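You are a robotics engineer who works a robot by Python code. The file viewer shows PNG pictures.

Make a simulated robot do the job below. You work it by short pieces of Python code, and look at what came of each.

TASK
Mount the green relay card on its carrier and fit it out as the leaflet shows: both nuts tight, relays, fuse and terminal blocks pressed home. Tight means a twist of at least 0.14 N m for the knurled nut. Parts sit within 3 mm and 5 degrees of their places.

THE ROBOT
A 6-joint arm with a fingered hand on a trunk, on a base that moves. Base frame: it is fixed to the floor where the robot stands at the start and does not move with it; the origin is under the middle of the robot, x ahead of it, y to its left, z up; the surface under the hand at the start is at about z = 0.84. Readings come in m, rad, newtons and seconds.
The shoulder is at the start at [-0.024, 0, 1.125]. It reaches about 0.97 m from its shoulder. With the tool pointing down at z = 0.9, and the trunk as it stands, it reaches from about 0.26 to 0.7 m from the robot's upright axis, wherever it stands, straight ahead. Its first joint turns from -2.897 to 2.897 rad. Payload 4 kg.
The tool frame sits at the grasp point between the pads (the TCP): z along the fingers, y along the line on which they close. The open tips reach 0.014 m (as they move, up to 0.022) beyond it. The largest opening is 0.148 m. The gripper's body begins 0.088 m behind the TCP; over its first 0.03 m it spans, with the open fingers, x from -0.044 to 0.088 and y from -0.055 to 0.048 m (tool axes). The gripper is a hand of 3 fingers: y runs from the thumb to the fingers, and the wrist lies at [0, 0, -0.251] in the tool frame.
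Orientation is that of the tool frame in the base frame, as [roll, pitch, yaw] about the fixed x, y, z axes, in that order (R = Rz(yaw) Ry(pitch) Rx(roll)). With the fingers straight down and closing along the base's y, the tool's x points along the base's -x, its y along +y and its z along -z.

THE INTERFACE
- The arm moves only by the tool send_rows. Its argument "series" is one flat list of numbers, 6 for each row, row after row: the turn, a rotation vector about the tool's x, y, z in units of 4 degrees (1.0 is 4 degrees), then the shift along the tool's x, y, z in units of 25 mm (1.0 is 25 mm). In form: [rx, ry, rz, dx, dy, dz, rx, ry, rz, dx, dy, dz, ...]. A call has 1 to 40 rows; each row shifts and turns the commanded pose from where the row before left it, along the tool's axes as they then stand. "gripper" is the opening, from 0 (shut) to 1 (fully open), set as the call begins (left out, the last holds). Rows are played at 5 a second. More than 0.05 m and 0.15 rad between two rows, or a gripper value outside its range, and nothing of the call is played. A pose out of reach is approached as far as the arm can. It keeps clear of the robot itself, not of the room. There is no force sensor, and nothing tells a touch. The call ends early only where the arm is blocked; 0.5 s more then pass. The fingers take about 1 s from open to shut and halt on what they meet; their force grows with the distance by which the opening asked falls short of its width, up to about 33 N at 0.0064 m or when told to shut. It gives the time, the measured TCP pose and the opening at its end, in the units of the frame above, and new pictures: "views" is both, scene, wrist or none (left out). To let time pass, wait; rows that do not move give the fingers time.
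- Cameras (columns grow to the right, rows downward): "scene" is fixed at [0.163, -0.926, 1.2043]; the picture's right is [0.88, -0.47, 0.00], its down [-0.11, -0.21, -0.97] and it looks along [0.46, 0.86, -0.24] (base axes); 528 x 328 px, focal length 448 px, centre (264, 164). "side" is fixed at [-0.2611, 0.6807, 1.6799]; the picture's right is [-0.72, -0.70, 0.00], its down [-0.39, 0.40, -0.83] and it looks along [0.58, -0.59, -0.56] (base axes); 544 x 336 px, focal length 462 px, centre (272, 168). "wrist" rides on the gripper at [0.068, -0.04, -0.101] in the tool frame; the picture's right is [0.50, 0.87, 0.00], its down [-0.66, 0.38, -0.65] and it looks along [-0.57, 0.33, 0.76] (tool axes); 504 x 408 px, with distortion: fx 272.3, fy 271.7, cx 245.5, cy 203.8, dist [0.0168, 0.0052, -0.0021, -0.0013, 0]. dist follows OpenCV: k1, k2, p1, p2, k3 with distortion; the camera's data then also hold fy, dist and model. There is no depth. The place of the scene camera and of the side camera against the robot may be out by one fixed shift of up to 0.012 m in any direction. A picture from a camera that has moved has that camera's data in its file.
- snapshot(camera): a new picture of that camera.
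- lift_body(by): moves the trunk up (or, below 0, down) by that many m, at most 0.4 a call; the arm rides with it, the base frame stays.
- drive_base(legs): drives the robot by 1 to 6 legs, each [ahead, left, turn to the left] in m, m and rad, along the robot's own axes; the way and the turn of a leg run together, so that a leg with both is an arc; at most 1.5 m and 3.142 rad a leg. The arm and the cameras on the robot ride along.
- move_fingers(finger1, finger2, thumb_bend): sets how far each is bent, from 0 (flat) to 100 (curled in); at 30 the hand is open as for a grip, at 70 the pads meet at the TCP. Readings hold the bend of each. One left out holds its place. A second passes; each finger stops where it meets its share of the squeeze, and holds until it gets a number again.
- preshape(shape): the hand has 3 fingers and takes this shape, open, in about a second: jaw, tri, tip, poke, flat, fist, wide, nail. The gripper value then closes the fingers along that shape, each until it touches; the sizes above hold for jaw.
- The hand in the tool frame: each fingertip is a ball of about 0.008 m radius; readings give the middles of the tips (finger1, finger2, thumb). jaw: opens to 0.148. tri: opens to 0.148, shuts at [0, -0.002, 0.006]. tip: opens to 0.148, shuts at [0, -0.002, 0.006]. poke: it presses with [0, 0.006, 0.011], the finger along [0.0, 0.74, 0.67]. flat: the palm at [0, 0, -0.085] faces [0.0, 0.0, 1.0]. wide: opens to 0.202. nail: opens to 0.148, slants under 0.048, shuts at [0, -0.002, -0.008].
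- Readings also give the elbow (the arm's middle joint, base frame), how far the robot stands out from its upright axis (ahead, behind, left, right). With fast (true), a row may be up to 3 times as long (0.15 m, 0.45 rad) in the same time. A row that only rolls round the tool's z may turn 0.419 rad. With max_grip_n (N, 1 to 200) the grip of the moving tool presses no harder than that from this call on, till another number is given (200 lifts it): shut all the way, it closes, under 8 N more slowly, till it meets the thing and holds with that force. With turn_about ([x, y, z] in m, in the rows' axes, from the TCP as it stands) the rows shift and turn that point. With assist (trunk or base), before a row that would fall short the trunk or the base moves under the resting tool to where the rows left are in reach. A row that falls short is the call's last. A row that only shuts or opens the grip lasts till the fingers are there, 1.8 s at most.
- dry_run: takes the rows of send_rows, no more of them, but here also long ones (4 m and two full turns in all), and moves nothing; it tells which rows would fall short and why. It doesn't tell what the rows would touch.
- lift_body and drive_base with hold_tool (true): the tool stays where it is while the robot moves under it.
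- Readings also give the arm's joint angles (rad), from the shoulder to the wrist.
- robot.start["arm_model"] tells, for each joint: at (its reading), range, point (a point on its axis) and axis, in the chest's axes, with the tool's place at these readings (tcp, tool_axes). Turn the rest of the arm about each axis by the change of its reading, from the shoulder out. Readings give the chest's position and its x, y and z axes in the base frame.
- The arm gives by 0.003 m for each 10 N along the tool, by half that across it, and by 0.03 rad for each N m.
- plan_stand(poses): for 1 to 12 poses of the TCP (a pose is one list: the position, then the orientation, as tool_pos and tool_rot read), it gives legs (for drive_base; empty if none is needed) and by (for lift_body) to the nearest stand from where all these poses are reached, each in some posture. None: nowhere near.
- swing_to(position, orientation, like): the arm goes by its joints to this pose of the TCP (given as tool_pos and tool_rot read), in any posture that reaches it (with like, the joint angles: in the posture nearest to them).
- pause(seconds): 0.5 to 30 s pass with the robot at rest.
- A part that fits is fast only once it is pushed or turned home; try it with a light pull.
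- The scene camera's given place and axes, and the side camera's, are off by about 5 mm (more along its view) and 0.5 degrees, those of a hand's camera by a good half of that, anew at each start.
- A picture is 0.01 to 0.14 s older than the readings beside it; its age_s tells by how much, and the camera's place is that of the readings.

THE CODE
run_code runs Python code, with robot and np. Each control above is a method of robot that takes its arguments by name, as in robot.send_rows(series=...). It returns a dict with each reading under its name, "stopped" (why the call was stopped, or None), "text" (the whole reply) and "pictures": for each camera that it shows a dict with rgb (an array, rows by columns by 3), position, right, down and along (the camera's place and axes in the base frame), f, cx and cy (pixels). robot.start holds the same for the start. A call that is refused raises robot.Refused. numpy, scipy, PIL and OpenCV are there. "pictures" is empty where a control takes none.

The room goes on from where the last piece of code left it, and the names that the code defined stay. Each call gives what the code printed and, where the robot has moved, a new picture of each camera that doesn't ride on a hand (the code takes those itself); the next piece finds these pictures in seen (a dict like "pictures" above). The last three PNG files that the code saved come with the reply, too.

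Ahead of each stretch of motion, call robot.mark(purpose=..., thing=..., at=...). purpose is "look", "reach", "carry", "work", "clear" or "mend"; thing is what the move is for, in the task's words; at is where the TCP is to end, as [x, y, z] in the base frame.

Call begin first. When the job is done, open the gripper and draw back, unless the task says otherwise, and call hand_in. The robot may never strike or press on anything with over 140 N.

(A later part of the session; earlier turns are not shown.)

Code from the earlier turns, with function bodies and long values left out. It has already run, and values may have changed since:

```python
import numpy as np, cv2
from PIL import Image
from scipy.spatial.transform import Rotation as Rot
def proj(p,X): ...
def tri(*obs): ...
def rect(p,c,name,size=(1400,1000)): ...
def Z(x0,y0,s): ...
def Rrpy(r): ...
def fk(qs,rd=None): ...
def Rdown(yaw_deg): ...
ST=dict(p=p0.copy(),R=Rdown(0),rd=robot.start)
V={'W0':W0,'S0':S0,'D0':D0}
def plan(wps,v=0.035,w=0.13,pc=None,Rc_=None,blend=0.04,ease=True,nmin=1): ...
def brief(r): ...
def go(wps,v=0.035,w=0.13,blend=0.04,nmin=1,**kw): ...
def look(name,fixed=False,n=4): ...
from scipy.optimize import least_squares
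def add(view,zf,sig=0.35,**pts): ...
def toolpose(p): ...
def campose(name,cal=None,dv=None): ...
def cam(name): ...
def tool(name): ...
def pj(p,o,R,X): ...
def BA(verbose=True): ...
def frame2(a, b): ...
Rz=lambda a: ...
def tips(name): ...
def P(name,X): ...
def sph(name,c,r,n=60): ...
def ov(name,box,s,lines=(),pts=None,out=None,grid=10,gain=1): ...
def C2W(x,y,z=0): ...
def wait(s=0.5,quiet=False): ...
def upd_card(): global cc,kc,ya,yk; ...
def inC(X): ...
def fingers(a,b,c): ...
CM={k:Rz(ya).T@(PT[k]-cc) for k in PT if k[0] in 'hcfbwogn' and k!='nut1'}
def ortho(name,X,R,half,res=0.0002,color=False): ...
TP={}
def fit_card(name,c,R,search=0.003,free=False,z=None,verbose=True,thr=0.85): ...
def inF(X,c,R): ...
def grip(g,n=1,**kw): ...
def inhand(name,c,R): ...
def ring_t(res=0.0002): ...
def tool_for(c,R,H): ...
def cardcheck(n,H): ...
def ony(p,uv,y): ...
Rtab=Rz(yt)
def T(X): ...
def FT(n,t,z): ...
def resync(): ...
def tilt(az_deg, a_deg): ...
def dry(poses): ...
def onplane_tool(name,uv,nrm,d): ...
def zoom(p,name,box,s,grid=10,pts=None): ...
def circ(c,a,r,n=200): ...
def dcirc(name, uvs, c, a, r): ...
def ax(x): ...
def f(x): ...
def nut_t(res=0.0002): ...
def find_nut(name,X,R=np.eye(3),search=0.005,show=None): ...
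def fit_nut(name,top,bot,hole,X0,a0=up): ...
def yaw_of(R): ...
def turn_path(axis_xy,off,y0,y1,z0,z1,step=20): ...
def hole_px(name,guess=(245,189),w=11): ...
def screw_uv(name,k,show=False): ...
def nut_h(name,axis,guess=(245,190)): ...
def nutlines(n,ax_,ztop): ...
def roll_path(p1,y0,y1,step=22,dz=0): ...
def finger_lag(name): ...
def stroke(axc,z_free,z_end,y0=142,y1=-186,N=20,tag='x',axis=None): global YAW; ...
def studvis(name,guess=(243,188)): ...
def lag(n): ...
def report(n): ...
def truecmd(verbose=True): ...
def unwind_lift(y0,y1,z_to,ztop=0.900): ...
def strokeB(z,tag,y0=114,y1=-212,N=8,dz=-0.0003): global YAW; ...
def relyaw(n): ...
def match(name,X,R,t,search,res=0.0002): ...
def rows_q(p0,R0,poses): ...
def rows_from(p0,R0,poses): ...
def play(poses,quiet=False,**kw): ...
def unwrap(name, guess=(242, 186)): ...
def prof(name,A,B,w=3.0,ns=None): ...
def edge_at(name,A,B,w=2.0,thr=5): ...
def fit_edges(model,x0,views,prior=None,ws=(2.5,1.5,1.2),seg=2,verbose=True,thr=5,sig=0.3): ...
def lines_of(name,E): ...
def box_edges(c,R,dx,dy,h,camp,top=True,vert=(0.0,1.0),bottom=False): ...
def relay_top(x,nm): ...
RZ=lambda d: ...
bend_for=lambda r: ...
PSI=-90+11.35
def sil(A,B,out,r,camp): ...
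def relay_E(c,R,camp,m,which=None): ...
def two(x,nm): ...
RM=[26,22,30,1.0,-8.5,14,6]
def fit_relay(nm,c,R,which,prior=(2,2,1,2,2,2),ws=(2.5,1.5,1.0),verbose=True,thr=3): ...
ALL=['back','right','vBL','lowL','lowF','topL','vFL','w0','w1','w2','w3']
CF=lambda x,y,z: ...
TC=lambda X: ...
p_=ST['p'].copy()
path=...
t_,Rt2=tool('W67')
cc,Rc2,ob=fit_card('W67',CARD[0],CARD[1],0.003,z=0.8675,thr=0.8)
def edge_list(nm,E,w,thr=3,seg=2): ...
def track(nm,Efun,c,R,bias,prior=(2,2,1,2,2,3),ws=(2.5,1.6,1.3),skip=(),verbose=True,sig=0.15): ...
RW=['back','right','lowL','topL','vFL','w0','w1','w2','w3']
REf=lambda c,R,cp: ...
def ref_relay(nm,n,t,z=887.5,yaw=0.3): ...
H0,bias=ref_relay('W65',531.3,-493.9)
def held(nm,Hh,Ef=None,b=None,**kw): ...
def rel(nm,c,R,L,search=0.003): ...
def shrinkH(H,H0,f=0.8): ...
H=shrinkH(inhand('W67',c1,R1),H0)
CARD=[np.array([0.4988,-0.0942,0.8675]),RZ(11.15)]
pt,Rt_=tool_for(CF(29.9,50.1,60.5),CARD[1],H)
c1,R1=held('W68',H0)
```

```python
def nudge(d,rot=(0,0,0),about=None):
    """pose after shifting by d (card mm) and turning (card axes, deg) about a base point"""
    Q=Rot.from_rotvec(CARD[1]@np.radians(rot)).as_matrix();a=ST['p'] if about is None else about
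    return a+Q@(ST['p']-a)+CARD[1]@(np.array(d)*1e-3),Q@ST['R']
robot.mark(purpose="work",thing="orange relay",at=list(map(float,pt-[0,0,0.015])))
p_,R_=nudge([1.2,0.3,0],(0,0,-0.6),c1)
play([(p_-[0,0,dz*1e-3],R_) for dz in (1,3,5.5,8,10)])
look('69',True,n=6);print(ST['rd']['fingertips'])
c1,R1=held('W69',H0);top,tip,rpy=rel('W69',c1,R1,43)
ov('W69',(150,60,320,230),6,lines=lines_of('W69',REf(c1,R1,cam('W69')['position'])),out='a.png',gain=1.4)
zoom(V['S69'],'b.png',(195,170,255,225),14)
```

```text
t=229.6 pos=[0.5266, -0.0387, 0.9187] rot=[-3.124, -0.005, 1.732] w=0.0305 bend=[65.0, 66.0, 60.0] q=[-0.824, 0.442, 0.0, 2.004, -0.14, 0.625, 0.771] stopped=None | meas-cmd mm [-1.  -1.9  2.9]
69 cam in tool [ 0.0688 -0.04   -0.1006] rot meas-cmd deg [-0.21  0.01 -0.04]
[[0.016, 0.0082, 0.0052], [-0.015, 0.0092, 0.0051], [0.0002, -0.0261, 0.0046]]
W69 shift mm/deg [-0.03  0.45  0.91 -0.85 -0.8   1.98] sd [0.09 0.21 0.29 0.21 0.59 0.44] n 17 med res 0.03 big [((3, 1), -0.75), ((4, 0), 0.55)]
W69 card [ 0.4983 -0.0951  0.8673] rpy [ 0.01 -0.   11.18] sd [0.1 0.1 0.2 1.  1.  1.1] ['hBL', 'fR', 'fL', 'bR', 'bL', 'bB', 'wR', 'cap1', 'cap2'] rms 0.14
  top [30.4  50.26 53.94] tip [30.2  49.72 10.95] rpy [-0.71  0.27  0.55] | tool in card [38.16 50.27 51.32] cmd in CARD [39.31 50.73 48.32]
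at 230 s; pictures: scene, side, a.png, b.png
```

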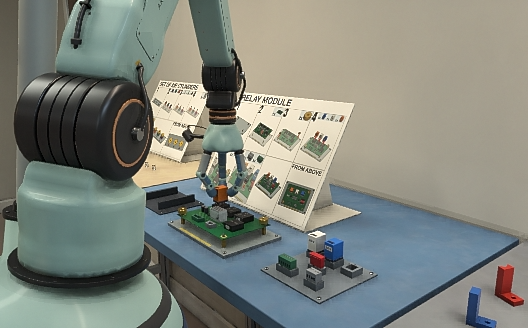

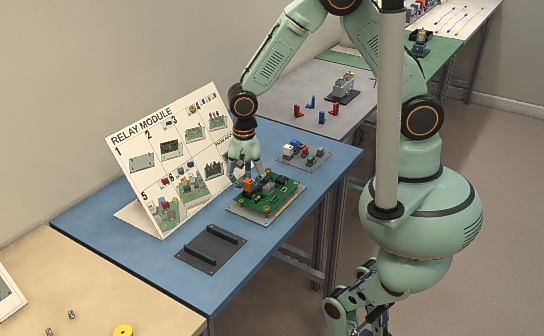

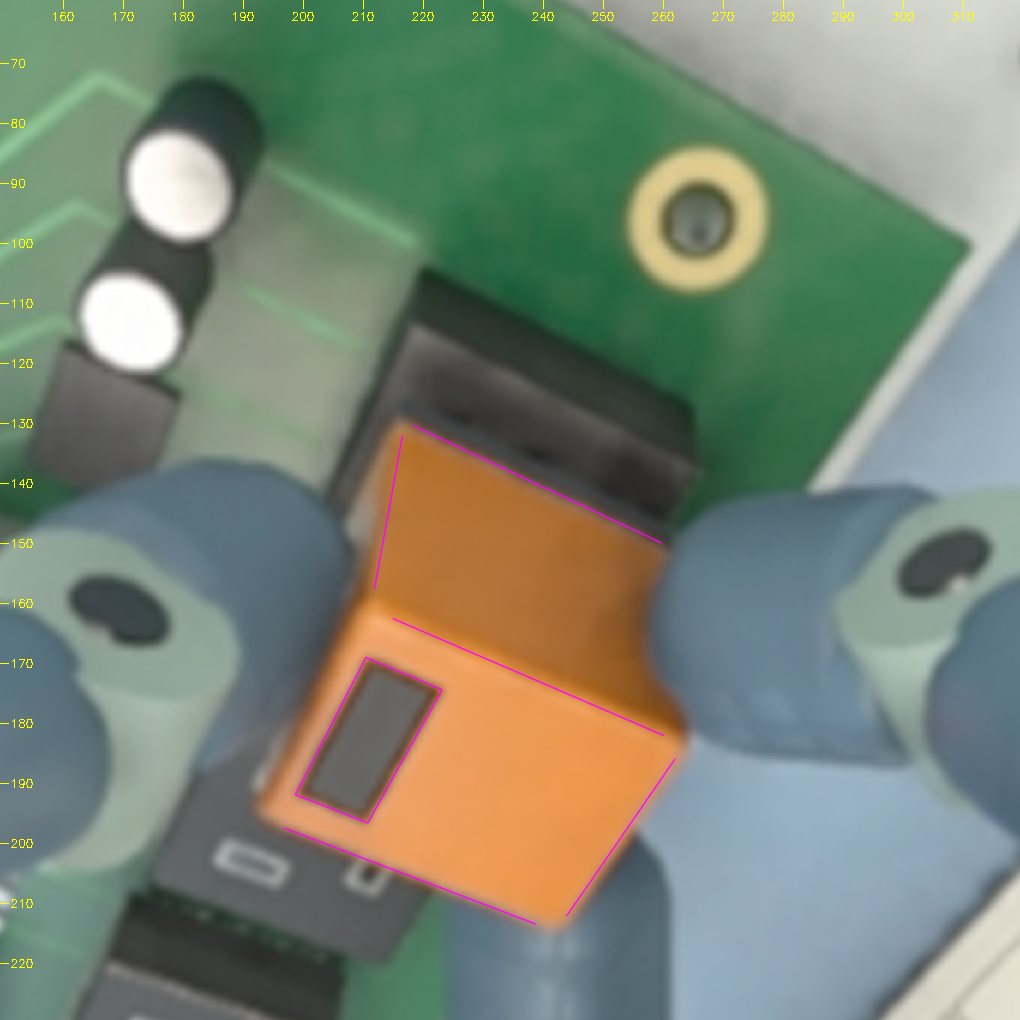

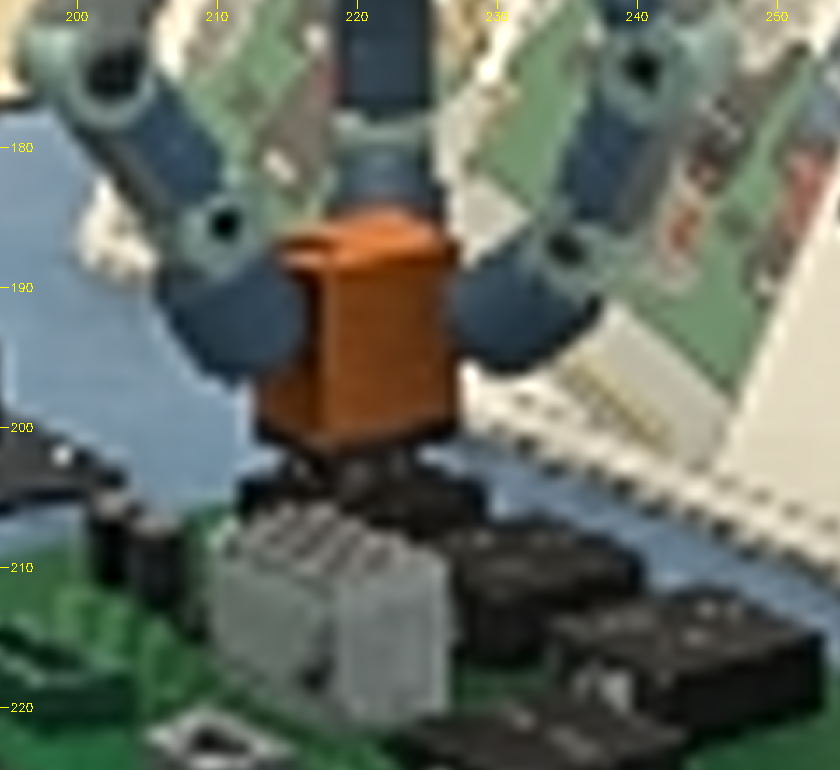

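```python
ims=[]
for n_ in ('67','68','69'):
    c_,R_=held('W'+n_,H0,verbose=False)
    Ls=[]
    W=lambda x,y,z:c_+R_@(np.array([x,y,z])*1e-3)
    for bx,by in((-5,6),(-5,-6),(7,0)): Ls.append(P('S'+n_,np.array([W(bx,by,-33),W(bx,by,-43)])))
    Ls.append(P('S'+n_,np.array([W(-13,11,-33),W(-13,-11,-33),W(13,-11,-33)])))
    Ls.append(P('S'+n_,np.array([W(-13,11,0),W(-13,-11,0),W(13,-11,0),W(13,11,0)])))
    Ls.append(P('S'+n_,np.array([CF(15.2,64.6,14.5),CF(15.2,35.6,14.5),CF(44.2,35.6,14.5),CF(44.2,64.6,14.5),CF(15.2,64.6,14.5)])))
    ims.append(ov('S'+n_,(206,170,234,212),20,lines=Ls,gain=1.6))
Image.fromarray(np.hstack(ims)).save('a.png')
Image.fromarray(np.hstack([ov('S'+n_,(206,170,234,212),20,gain=1.8) for n_ in ('67','68','69')])).save('b.png')
```

```text
at 230 s; pictures: a.png, b.png
```

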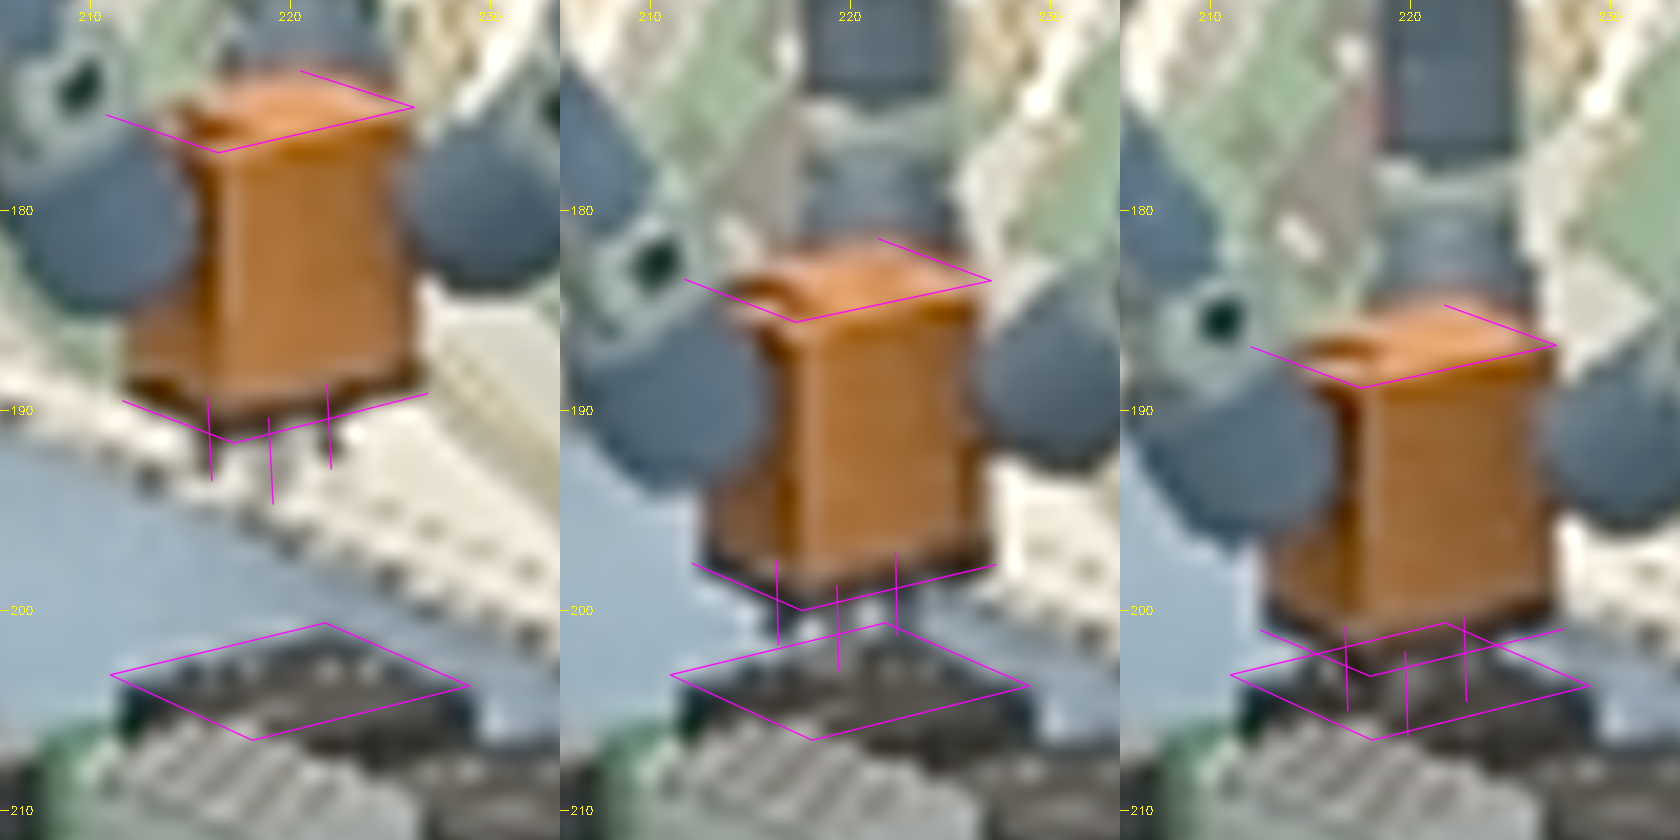

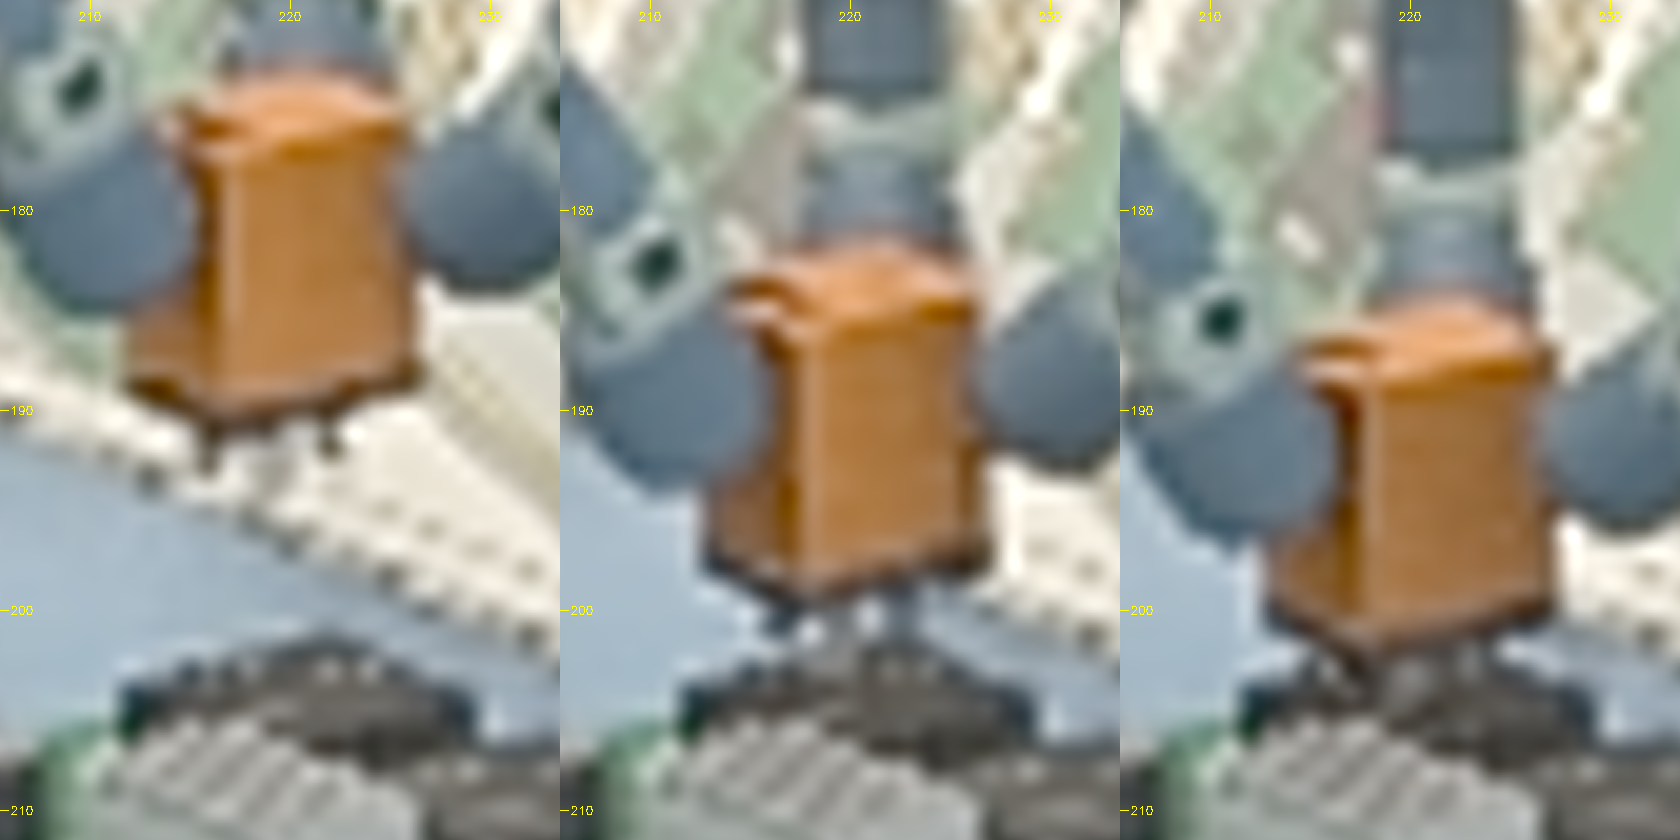

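```python
p_=ST['p'].copy();R_=ST['R']
play([(p_-[0,0,dz*1e-3],R_) for dz in (0,2,4,6)],gripper=0.0,max_grip_n=26)
look('70',True,n=6);print(ST['rd']['fingertips'])
c1,R1=held('W70',H0);top,tip,rpy=rel('W70',c1,R1,42)
ov('W70',(150,60,320,230),6,lines=lines_of('W70',REf(c1,R1,cam('W70')['position'])),out='a.png',gain=1.4)
zoom(V['S70'],'b.png',(195,170,255,225),14)
```

```text
t=230.8 pos=[0.5273, -0.0382, 0.9133] rot=[-3.122, -0.003, 1.732] w=0.0312 bend=[65.0, 66.0, 60.0] q=[-0.822, 0.454, 0.0, 2.002, -0.14, 0.616, 0.771] stopped=None | meas-cmd mm [-0.3 -1.4  3.5]
70 cam in tool [ 0.0697 -0.0409 -0.1024] rot meas-cmd deg [-0.24  0.21 -0.06]
[[0.0155, 0.0091, 0.0054], [-0.0154, 0.0075, 0.0055], [0.0003, -0.0251, 0.0036]]
W70 shift mm/deg [-0.6   0.68  2.06 -1.24 -3.47  5.03] sd [0.09 0.27 0.38 0.28 0.62 0.9 ] n 14 med res 0.07 big [((3, 1), -0.91), ((6, 0), 1.2)]
W70 card [ 0.4985 -0.0948  0.8676] rpy [ 0.01 -0.01 11.14] sd [0.1 0.1 0.2 1.  1.  1.2] ['hBL', 'fL', 'bR', 'bL', 'bB', 'wR', 'cap1', 'cap2'] rms 0.15
  top [30.05 50.8  50.12] tip [31.75 50.02  8.16] rpy [-1.21 -2.24  3.64] | tool in card [38.35 50.58 46.32] cmd in CARD [39.32 50.77 42.32]
at 231 s; pictures: scene, side, a.png, b.png
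```

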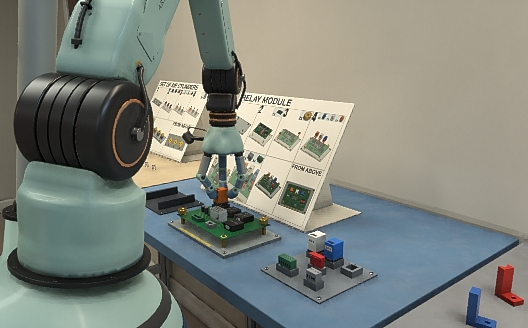

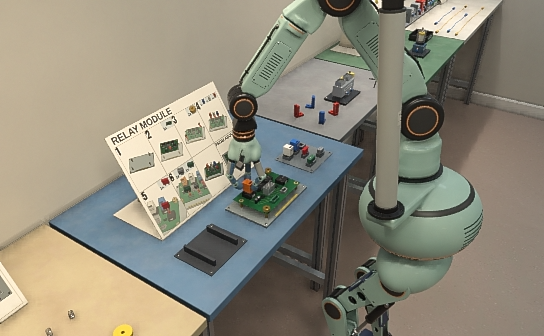

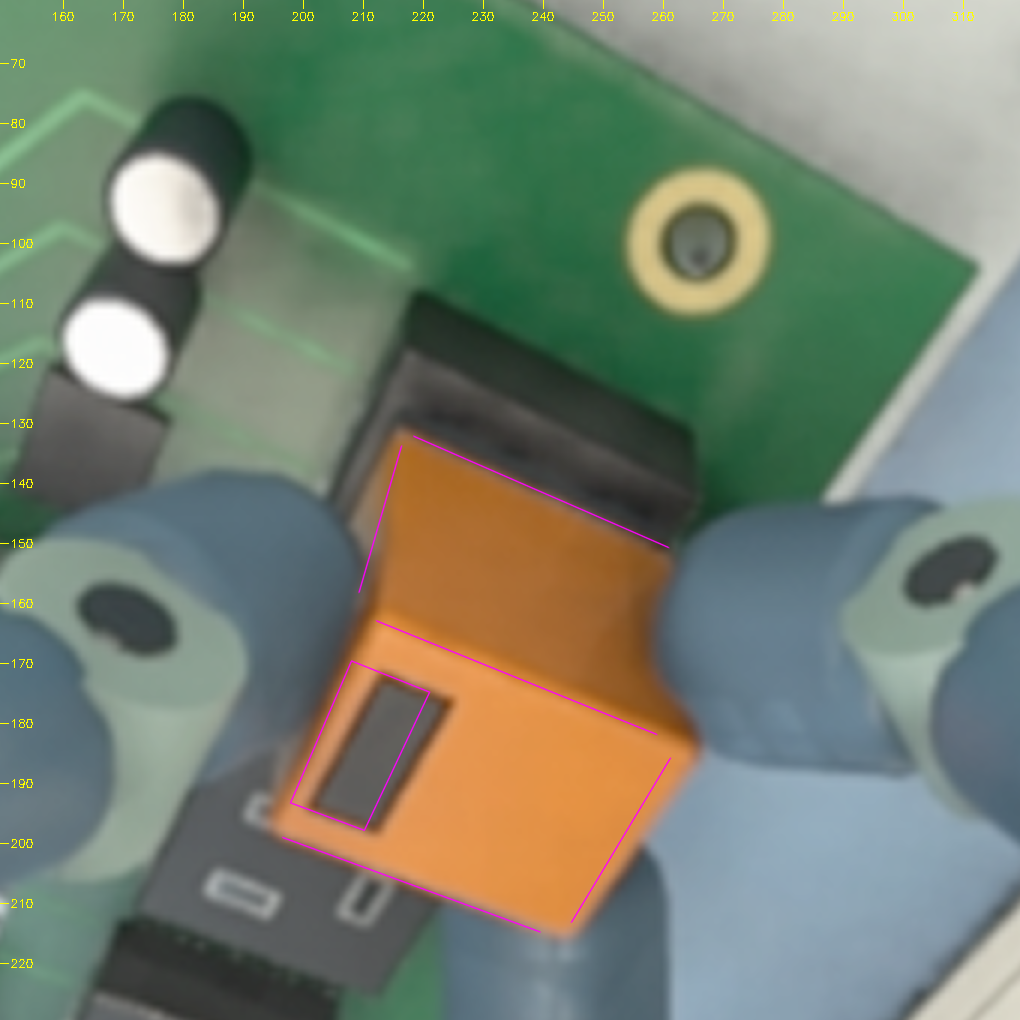

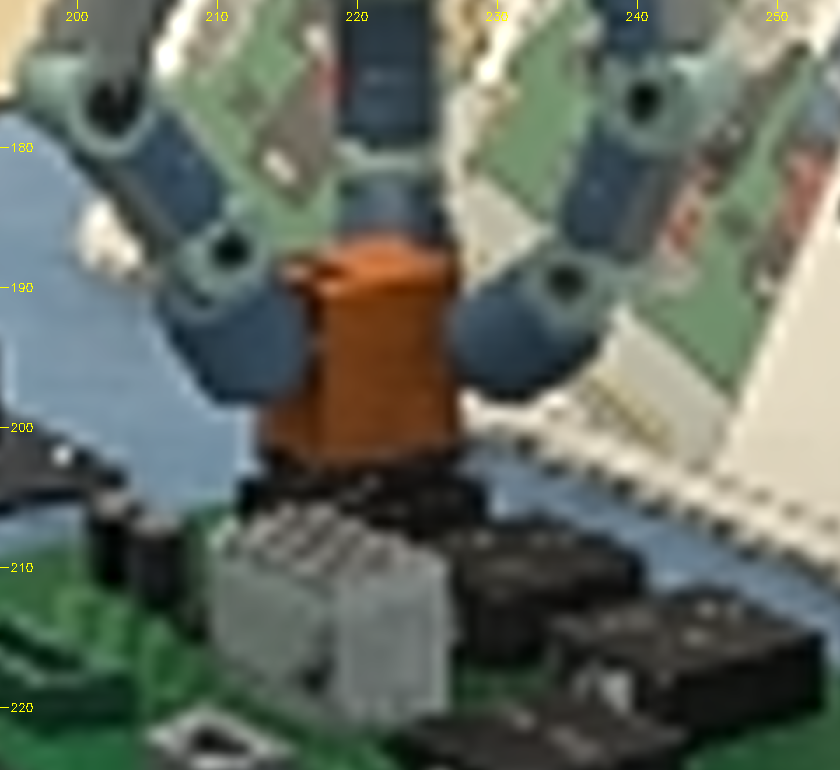

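```python
def track_best(nm,Efun,c,R,bias,rng=2.0,**kw):
    cp=cam(nm);best=None
    for a in np.arange(-rng,rng+.1,0.5):
        for b in np.arange(-rng,rng+.1,0.5):
            c_=c+(a*cp['right']+b*cp['down'])*1e-3
            ob=edge_list(nm,Efun(c_,R,cp['position']),1.5)
            sc=sum(np.exp(-((v[0]-bias[k])/0.7)**2) for k,v in ob.items() if k in bias)
            if best is None or sc>best[0]: best=(sc,c_)
    return track(nm,Efun,best[1],R,bias,ws=(1.8,1.4,1.3),**kw)
def held(nm,Hh,Ef=None,b=None,**kw):
    t_,Rt2=tool(nm);c,R=track_best(nm,Ef or REf,t_+Rt2@Hh[0],Rt2@Hh[1],b or bias,**kw)
    h=inhand(nm,c,R);print('  in hand',np.round(h[0]*1e3,2),'turn vs ref',np.round(np.degrees(Rot.from_matrix(Hh[1].T@h[1]).as_rotvec()),2))
    return c,R
c1,R1=held('W70',H0);top,tip,rpy=rel('W70',c1,R1,42)
p_=ST['p'].copy();R_=ST['R']
play([(p_-[0,0,dz*1e-3]+CARD[1]@[-0.0007,0,0],R_) for dz in (2,4.5,7)])
look('71',True,n=6);print(ST['rd']['fingertips'])
c1,R1=held('W71',H0);top,tip,rpy=rel('W71',c1,R1,42)
ov('W71',(150,60,320,230),6,lines=lines_of('W71',REf(c1,R1,cam('W71')['position'])),out='a.png',gain=1.4)
zoom(V['S71'],'b.png',(195,170,255,225),14)
```

```text
W70 shift mm/deg [-0.44  0.98  0.71 -1.16  0.83  2.05] sd [0.08 0.2  0.26 0.21 0.51 0.39] n 17 med res 0.03 big [((3, 1), -0.96), ((4, 0), 0.69)]
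  in hand [-0.22 -6.8  -3.26] turn vs ref [-1.16  0.83  2.05]
W70 card [ 0.4985 -0.0948  0.8676] rpy [ 0.01 -0.01 11.14] sd [0.1 0.1 0.2 1.  1.  1.2] ['hBL', 'fL', 'bR', 'bL', 'bB', 'wR', 'cap1', 'cap2'] rms 0.15
  top [31.62 50.57 49.72] tip [30.14 49.81  7.75] rpy [-1.02  2.03  0.63] | tool in card [38.35 50.58 46.32] cmd in CARD [39.32 50.77 42.32]
t=231.7 pos=[0.527, -0.0387, 0.9109] rot=[-3.123, -0.003, 1.734] w=0.0323 bend=[66.0, 66.0, 59.0] q=[-0.82, 0.461, 0.0, 2.004, -0.143, 0.607, 0.773] stopped=None | meas-cmd mm [ 0.1 -1.7  8.1]
71 cam in tool [ 0.0691 -0.0413 -0.1007] rot meas-cmd deg [-0.1   0.18 -0.01]
[[0.015, 0.0091, 0.0039], [-0.0154, 0.0075, 0.0055], [0.0003, -0.0251, 0.0036]]
W71 shift mm/deg [-0.2   1.57  1.7  -0.33 -0.05  1.87] sd [0.07 0.16 0.22 0.19 0.39 0.44] n 18 med res 0.06 big [((3, 1), -0.67), ((4, 0), 0.69)]
  in hand [-0.37 -7.86 -4.25] turn vs ref [-0.33 -0.05  1.87]
W71 card [ 0.4985 -0.0952  0.8673] rpy [ 0.01 -0.01 11.18] sd [0.1 0.1 0.2 1.  1.  1.4] ['hBL', 'fL', 'bR', 'bL', 'bB', 'wR', 'wB', 'cap1', 'cap2'] rms 0.22
  top [30.4  49.95 47.88] tip [29.61 49.81  5.89] rpy [-0.17  1.07  0.44] | tool in card [38.18 50.07 43.48] cmd in CARD [38.61 50.73 35.33]
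at 232 s; pictures: scene, side, a.png, b.png
```

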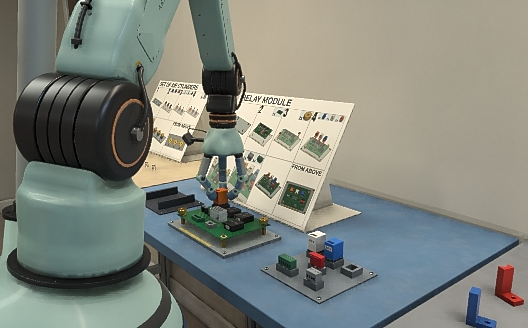

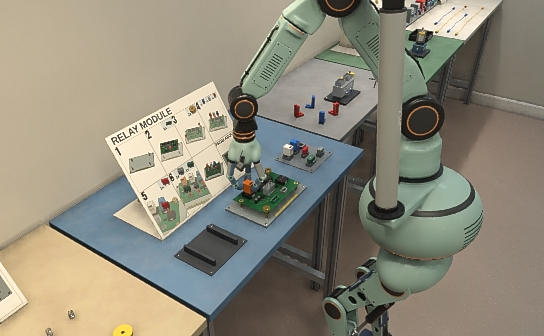

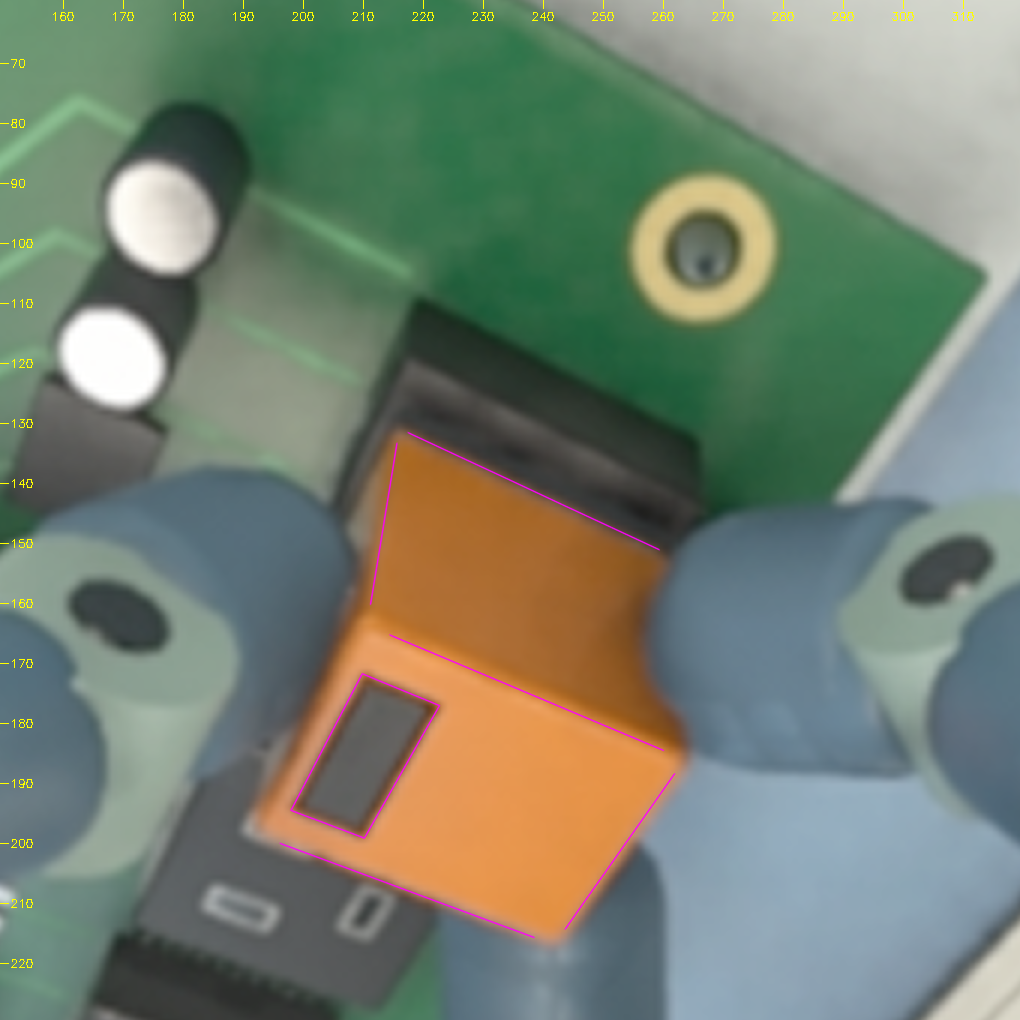

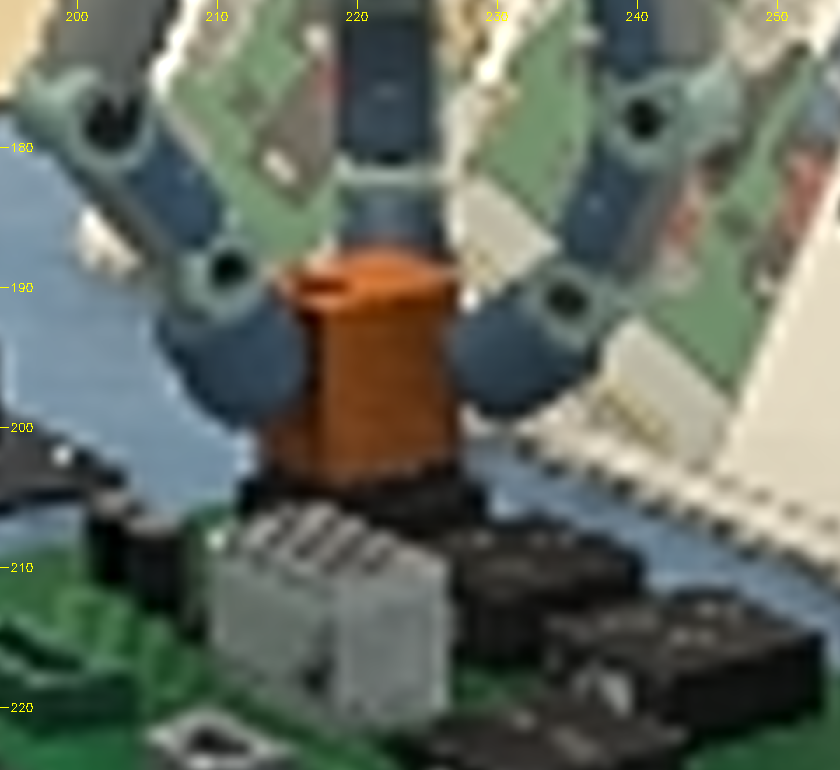

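```python
p_=ST['p'].copy();R_=ST['R']
play([(p_-[0,0,dz*1e-3],R_) for dz in (2,4)])
look('72',True,n=6);print(ST['rd']['fingertips'])
c1,R1=held('W72',H0);top,tip,rpy=rel('W72',c1,R1,42)
Image.fromarray(np.hstack([ov(n_,(195,100,285,175),8,gain=2.2) for n_ in('W65','W72')])).save('a.png')
Image.fromarray(np.hstack([ov('S'+n_,(206,180,234,212),20,gain=2.0) for n_ in ('70','71','72')])).save('b.png')
```

```text
t=232.3 pos=[0.5266, -0.0384, 0.9099] rot=[-3.127, -0.007, 1.732] w=0.0331 bend=[66.0, 66.0, 59.0] q=[-0.82, 0.461, 0.0, 2.005, -0.141, 0.6, 0.77] stopped=None | meas-cmd mm [-0.3 -1.5 11.1]
72 cam in tool [ 0.0673 -0.0409 -0.1004] rot meas-cmd deg [ 0.11 -0.01 -0.11]
[[0.015, 0.0091, 0.0039], [-0.0155, 0.008, 0.0039], [-0.0001, -0.0262, 0.0045]]
W72 shift mm/deg [-0.45  1.76  2.35 -0.41 -0.2   1.85] sd [0.07 0.17 0.23 0.2  0.45 0.45] n 18 med res 0.06 big [((3, 1), -0.82), ((4, 0), 0.62)]
  in hand [-0.18 -8.11 -4.9 ] turn vs ref [-0.41 -0.2   1.85]
W72 card [ 0.4986 -0.0949  0.8671] rpy [ 0.02 -0.01 11.12] sd [0.1 0.1 0.2 1.1 1.  1.4] ['hBL', 'fL', 'bR', 'bL', 'bB', 'wR', 'wB', 'cap1', 'cap2'] rms 0.24
  top [30.04 49.98 48.01] tip [29.53 49.94  6.01] rpy [-0.04  0.69  0.45] | tool in card [38.07 49.93 42.98] cmd in CARD [38.65 50.75 31.33]
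at 232 s; pictures: scene, side, a.png, b.png
```

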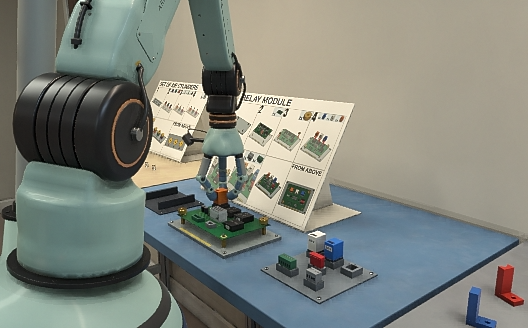

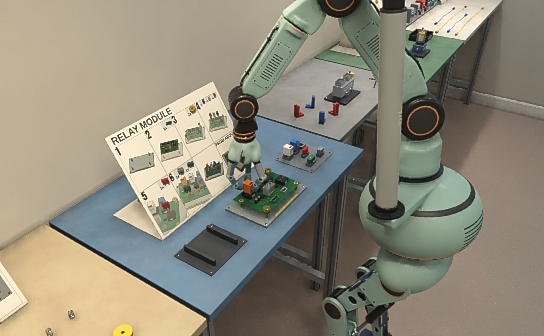

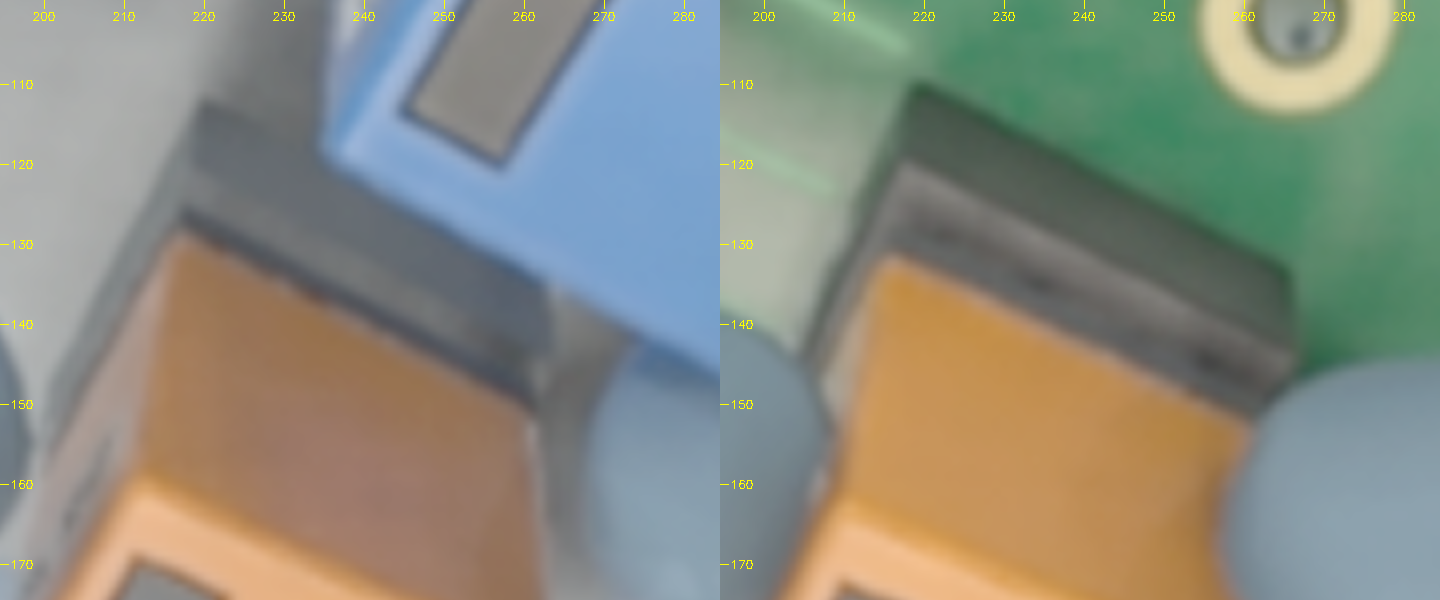

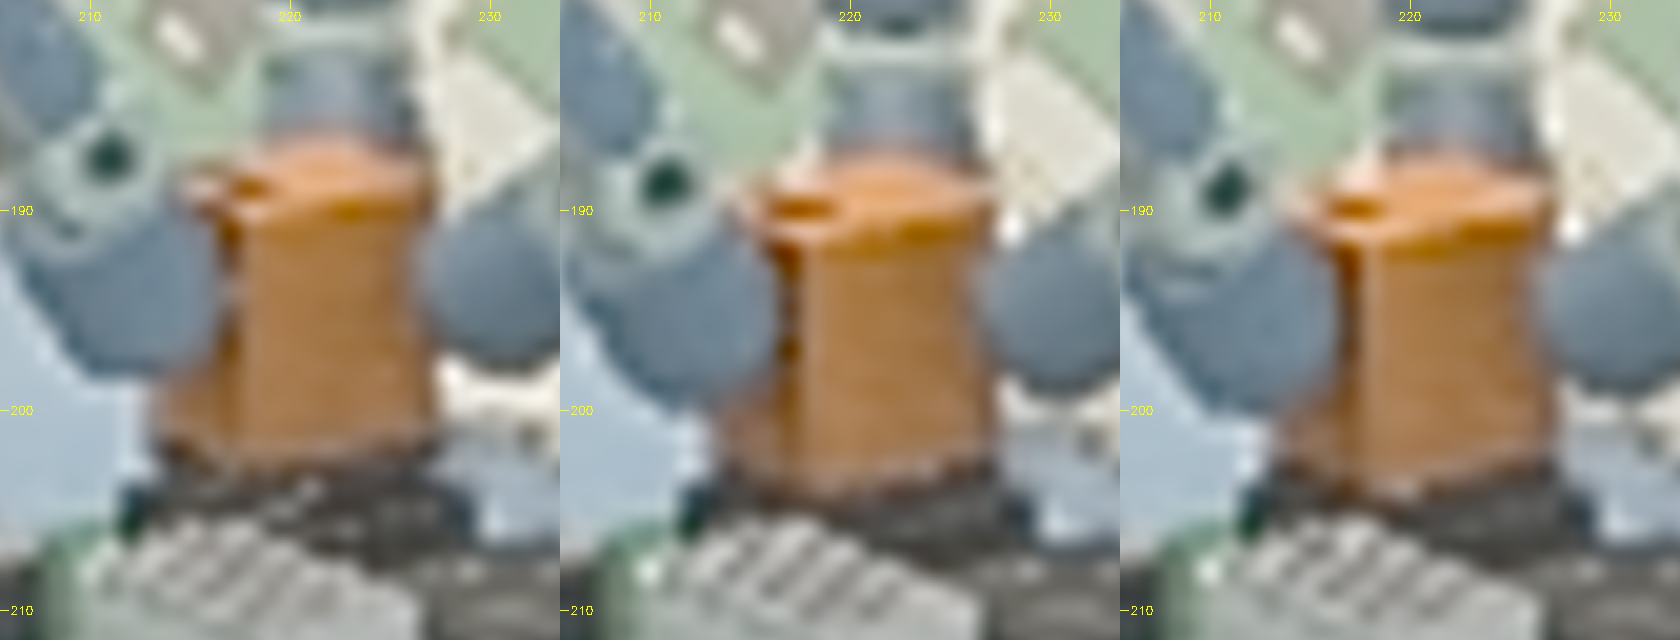

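```python
p_=ST['p'].copy();R_=ST['R']
play([(p_+[0,0,dz*1e-3],R_) for dz in (6,11,14,15.3)])
look('73',True,n=6);print(ST['rd']['fingertips'])
c1,R1=held('W73',H0);top,tip,rpy=rel('W73',c1,R1,42)
Image.fromarray(np.hstack([ov('S'+n_,(206,180,234,212),20,gain=2.0) for n_ in ('72','73')])).save('b.png')
```

```text
t=233.3 pos=[0.5268, -0.0384, 0.9122] rot=[-3.127, -0.003, 1.733] w=0.0324 bend=[66.0, 66.0, 59.0] q=[-0.822, 0.45, 0.0, 2.011, -0.145, 0.606, 0.775] stopped=None | meas-cmd mm [-0.1 -1.5 -1.9]
73 cam in tool [ 0.0676 -0.0403 -0.1005] rot meas-cmd deg [-0.17  0.01 -0.03]
[[0.0142, 0.009, 0.0048], [-0.0148, 0.0082, 0.005], [0.0002, -0.0254, 0.0041]]
W73 shift mm/deg [-0.09  0.81  0.83 -0.52 -0.56  2.04] sd [0.08 0.19 0.28 0.2  0.56 0.46] n 17 med res 0.04 big [((3, 1), -0.78), ((4, 0), 0.43)]
  in hand [-0.23 -7.68 -2.72] turn vs ref [-0.52 -0.56  2.04]
W73 card [ 0.4985 -0.0953  0.8671] rpy [ 0.01 -0.01 11.15] sd [0.1 0.1 0.2 1.  1.  1.3] ['hBL', 'fL', 'bR', 'bL', 'bB', 'wR', 'wB', 'cap1', 'cap2'] rms 0.2
  top [30.35 50.04 47.85] tip [30.08 49.77  5.85] rpy [-0.37  0.37  0.65] | tool in card [37.99 50.03 45.01] cmd in CARD [38.69 50.76 46.63]
at 233 s; pictures: scene, side, b.png
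```

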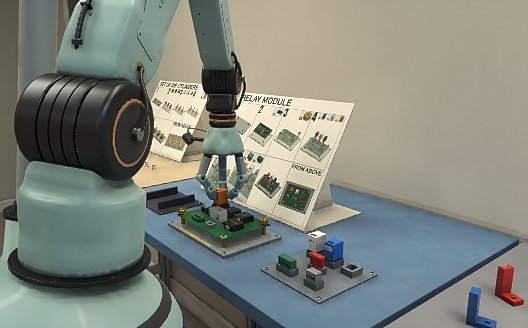

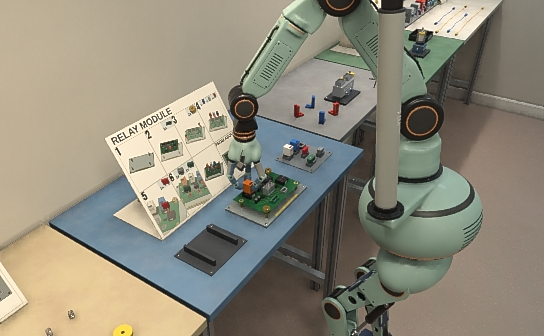

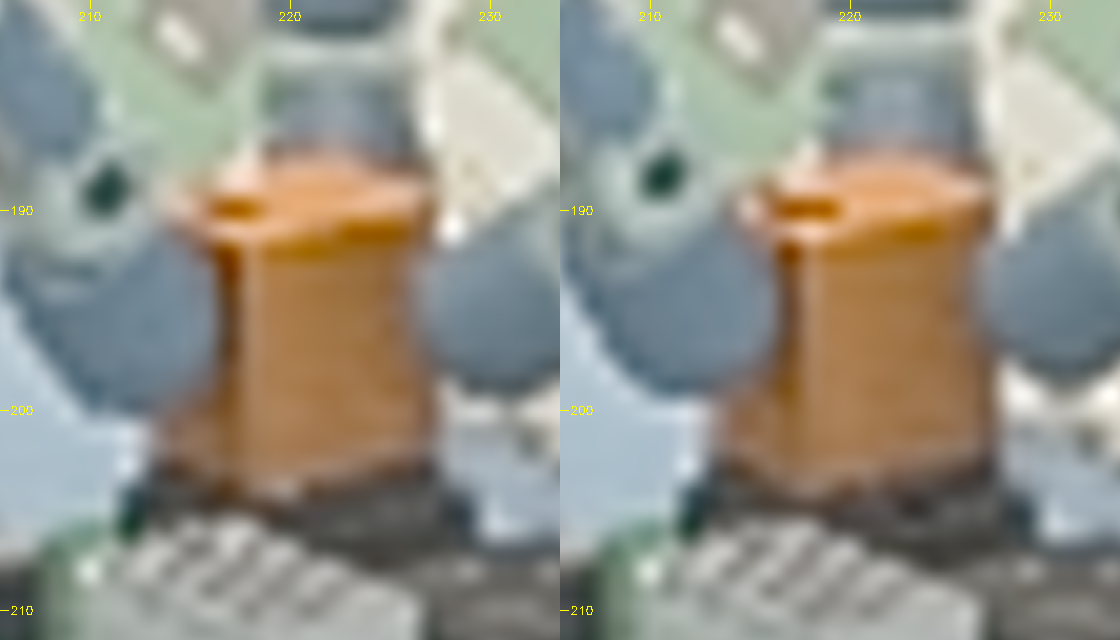

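```python
def release_to(thing,nxt,pg,pre,zt=0.945,hover=0.024,R=None):
    p_=ST['p'].copy()
    robot.mark(purpose="clear",thing=thing,at=[float(p_[0]),float(p_[1]),zt])
    fingers(*[bend_for(r_) for r_ in pre])
    robot.mark(purpose="reach",thing=nxt,at=list(map(float,pg)))
    R=Rdown(PSI) if R is None else R
    d=pg-p_;d[2]=0;d/=np.linalg.norm(d)
    path=plan([(np.r_[p_[:2],zt+0.008],None),(np.r_[pg[:2],zt-0.005]-d*0.012,R),(pg+[0,0,hover],R)],v=0.04,blend=0.015)
    print([list(T(q[0])) for q in path[:4]+path[-3:]])
    return play(path)
pg=FT(539.8,-409.9,885.6)
release_to("orange relay","white relay",pg,(21.5,21.5,30.5))
look('74',True,n=6)
c0,R0=fit_relay('W74',FT(531.3,-409.9,887.5),Rtab@RZ(0.3),ALL,prior=(2,2,0.3,0.1,0.1,1))
print(T(tool('W74')[0]),T(ST['p']))
ov('W74',(130,20,360,250),4.5,lines=lines_of('W74',relay_E(c0,R0,cam('W74')['position'],RM,ALL)),out='a.png')
```

```text
t=234.5 pos=[0.526, -0.0371, 0.9151] rot=[-3.125, -0.005, 1.733] w=0.0329 bend=[62.0, 62.0, 57.0] q=[-0.822, 0.447, 0.0, 2.007, -0.14, 0.613, 0.771] stopped=None 
 tips [[0.0204, 0.0123, 0.0054], [-0.0192, 0.0123, 0.006], [-0.0003, -0.0316, 0.0063]] | meas-cmd mm [-0.9 -0.2  1. ]
[[np.float64(509.4), np.float64(-139.9), np.float64(926.7)], [np.float64(509.9), np.float64(-144.5), np.float64(948.9)], [np.float64(513.5), np.float64(-176.4), np.float64(951.2)], [np.float64(517.5), np.float64(-212.2), np.float64(949.4)], [np.float64(537.6), np.float64(-390.2), np.float64(939.1)], [np.float64(539.3), np.float64(-405.3), np.float64(921.3)], [np.float64(539.8), np.float64(-409.9), np.float64(909.6)]]
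t=237.2 pos=[0.6094, -0.2974, 0.9109] rot=[-3.14, -0.003, 1.765] w=0.0325 bend=[62.0, 62.0, 57.0] q=[-0.173, 0.325, 0.0, 2.194, -0.038, 0.497, 0.01] stopped=None | meas-cmd mm [-0.5 -1.7  1.3]
74 cam in tool [ 0.0692 -0.0393 -0.1008] rot meas-cmd deg [ 0.19  0.11 -0.06]
x [-0.28 -0.79  0.41 -0.04  0.03  0.98] sd [0.13 0.28 0.47 0.11 0.11 0.71] n 21 rms 0.38
   W74 top (table) [ 531.  -410.7  887.9] rpy vs table [-0.04  0.03  1.28] big res [('lowL', -0.47), ('lowL', -0.8), ('lowF', 0.6), ('topL', 0.59), ('topL', 0.47), ('vFL', 0.68)]
[ 538.8 -411.1  910.6] [ 539.8 -409.9  909.6]
at 237 s; pictures: scene, side, a.png
```

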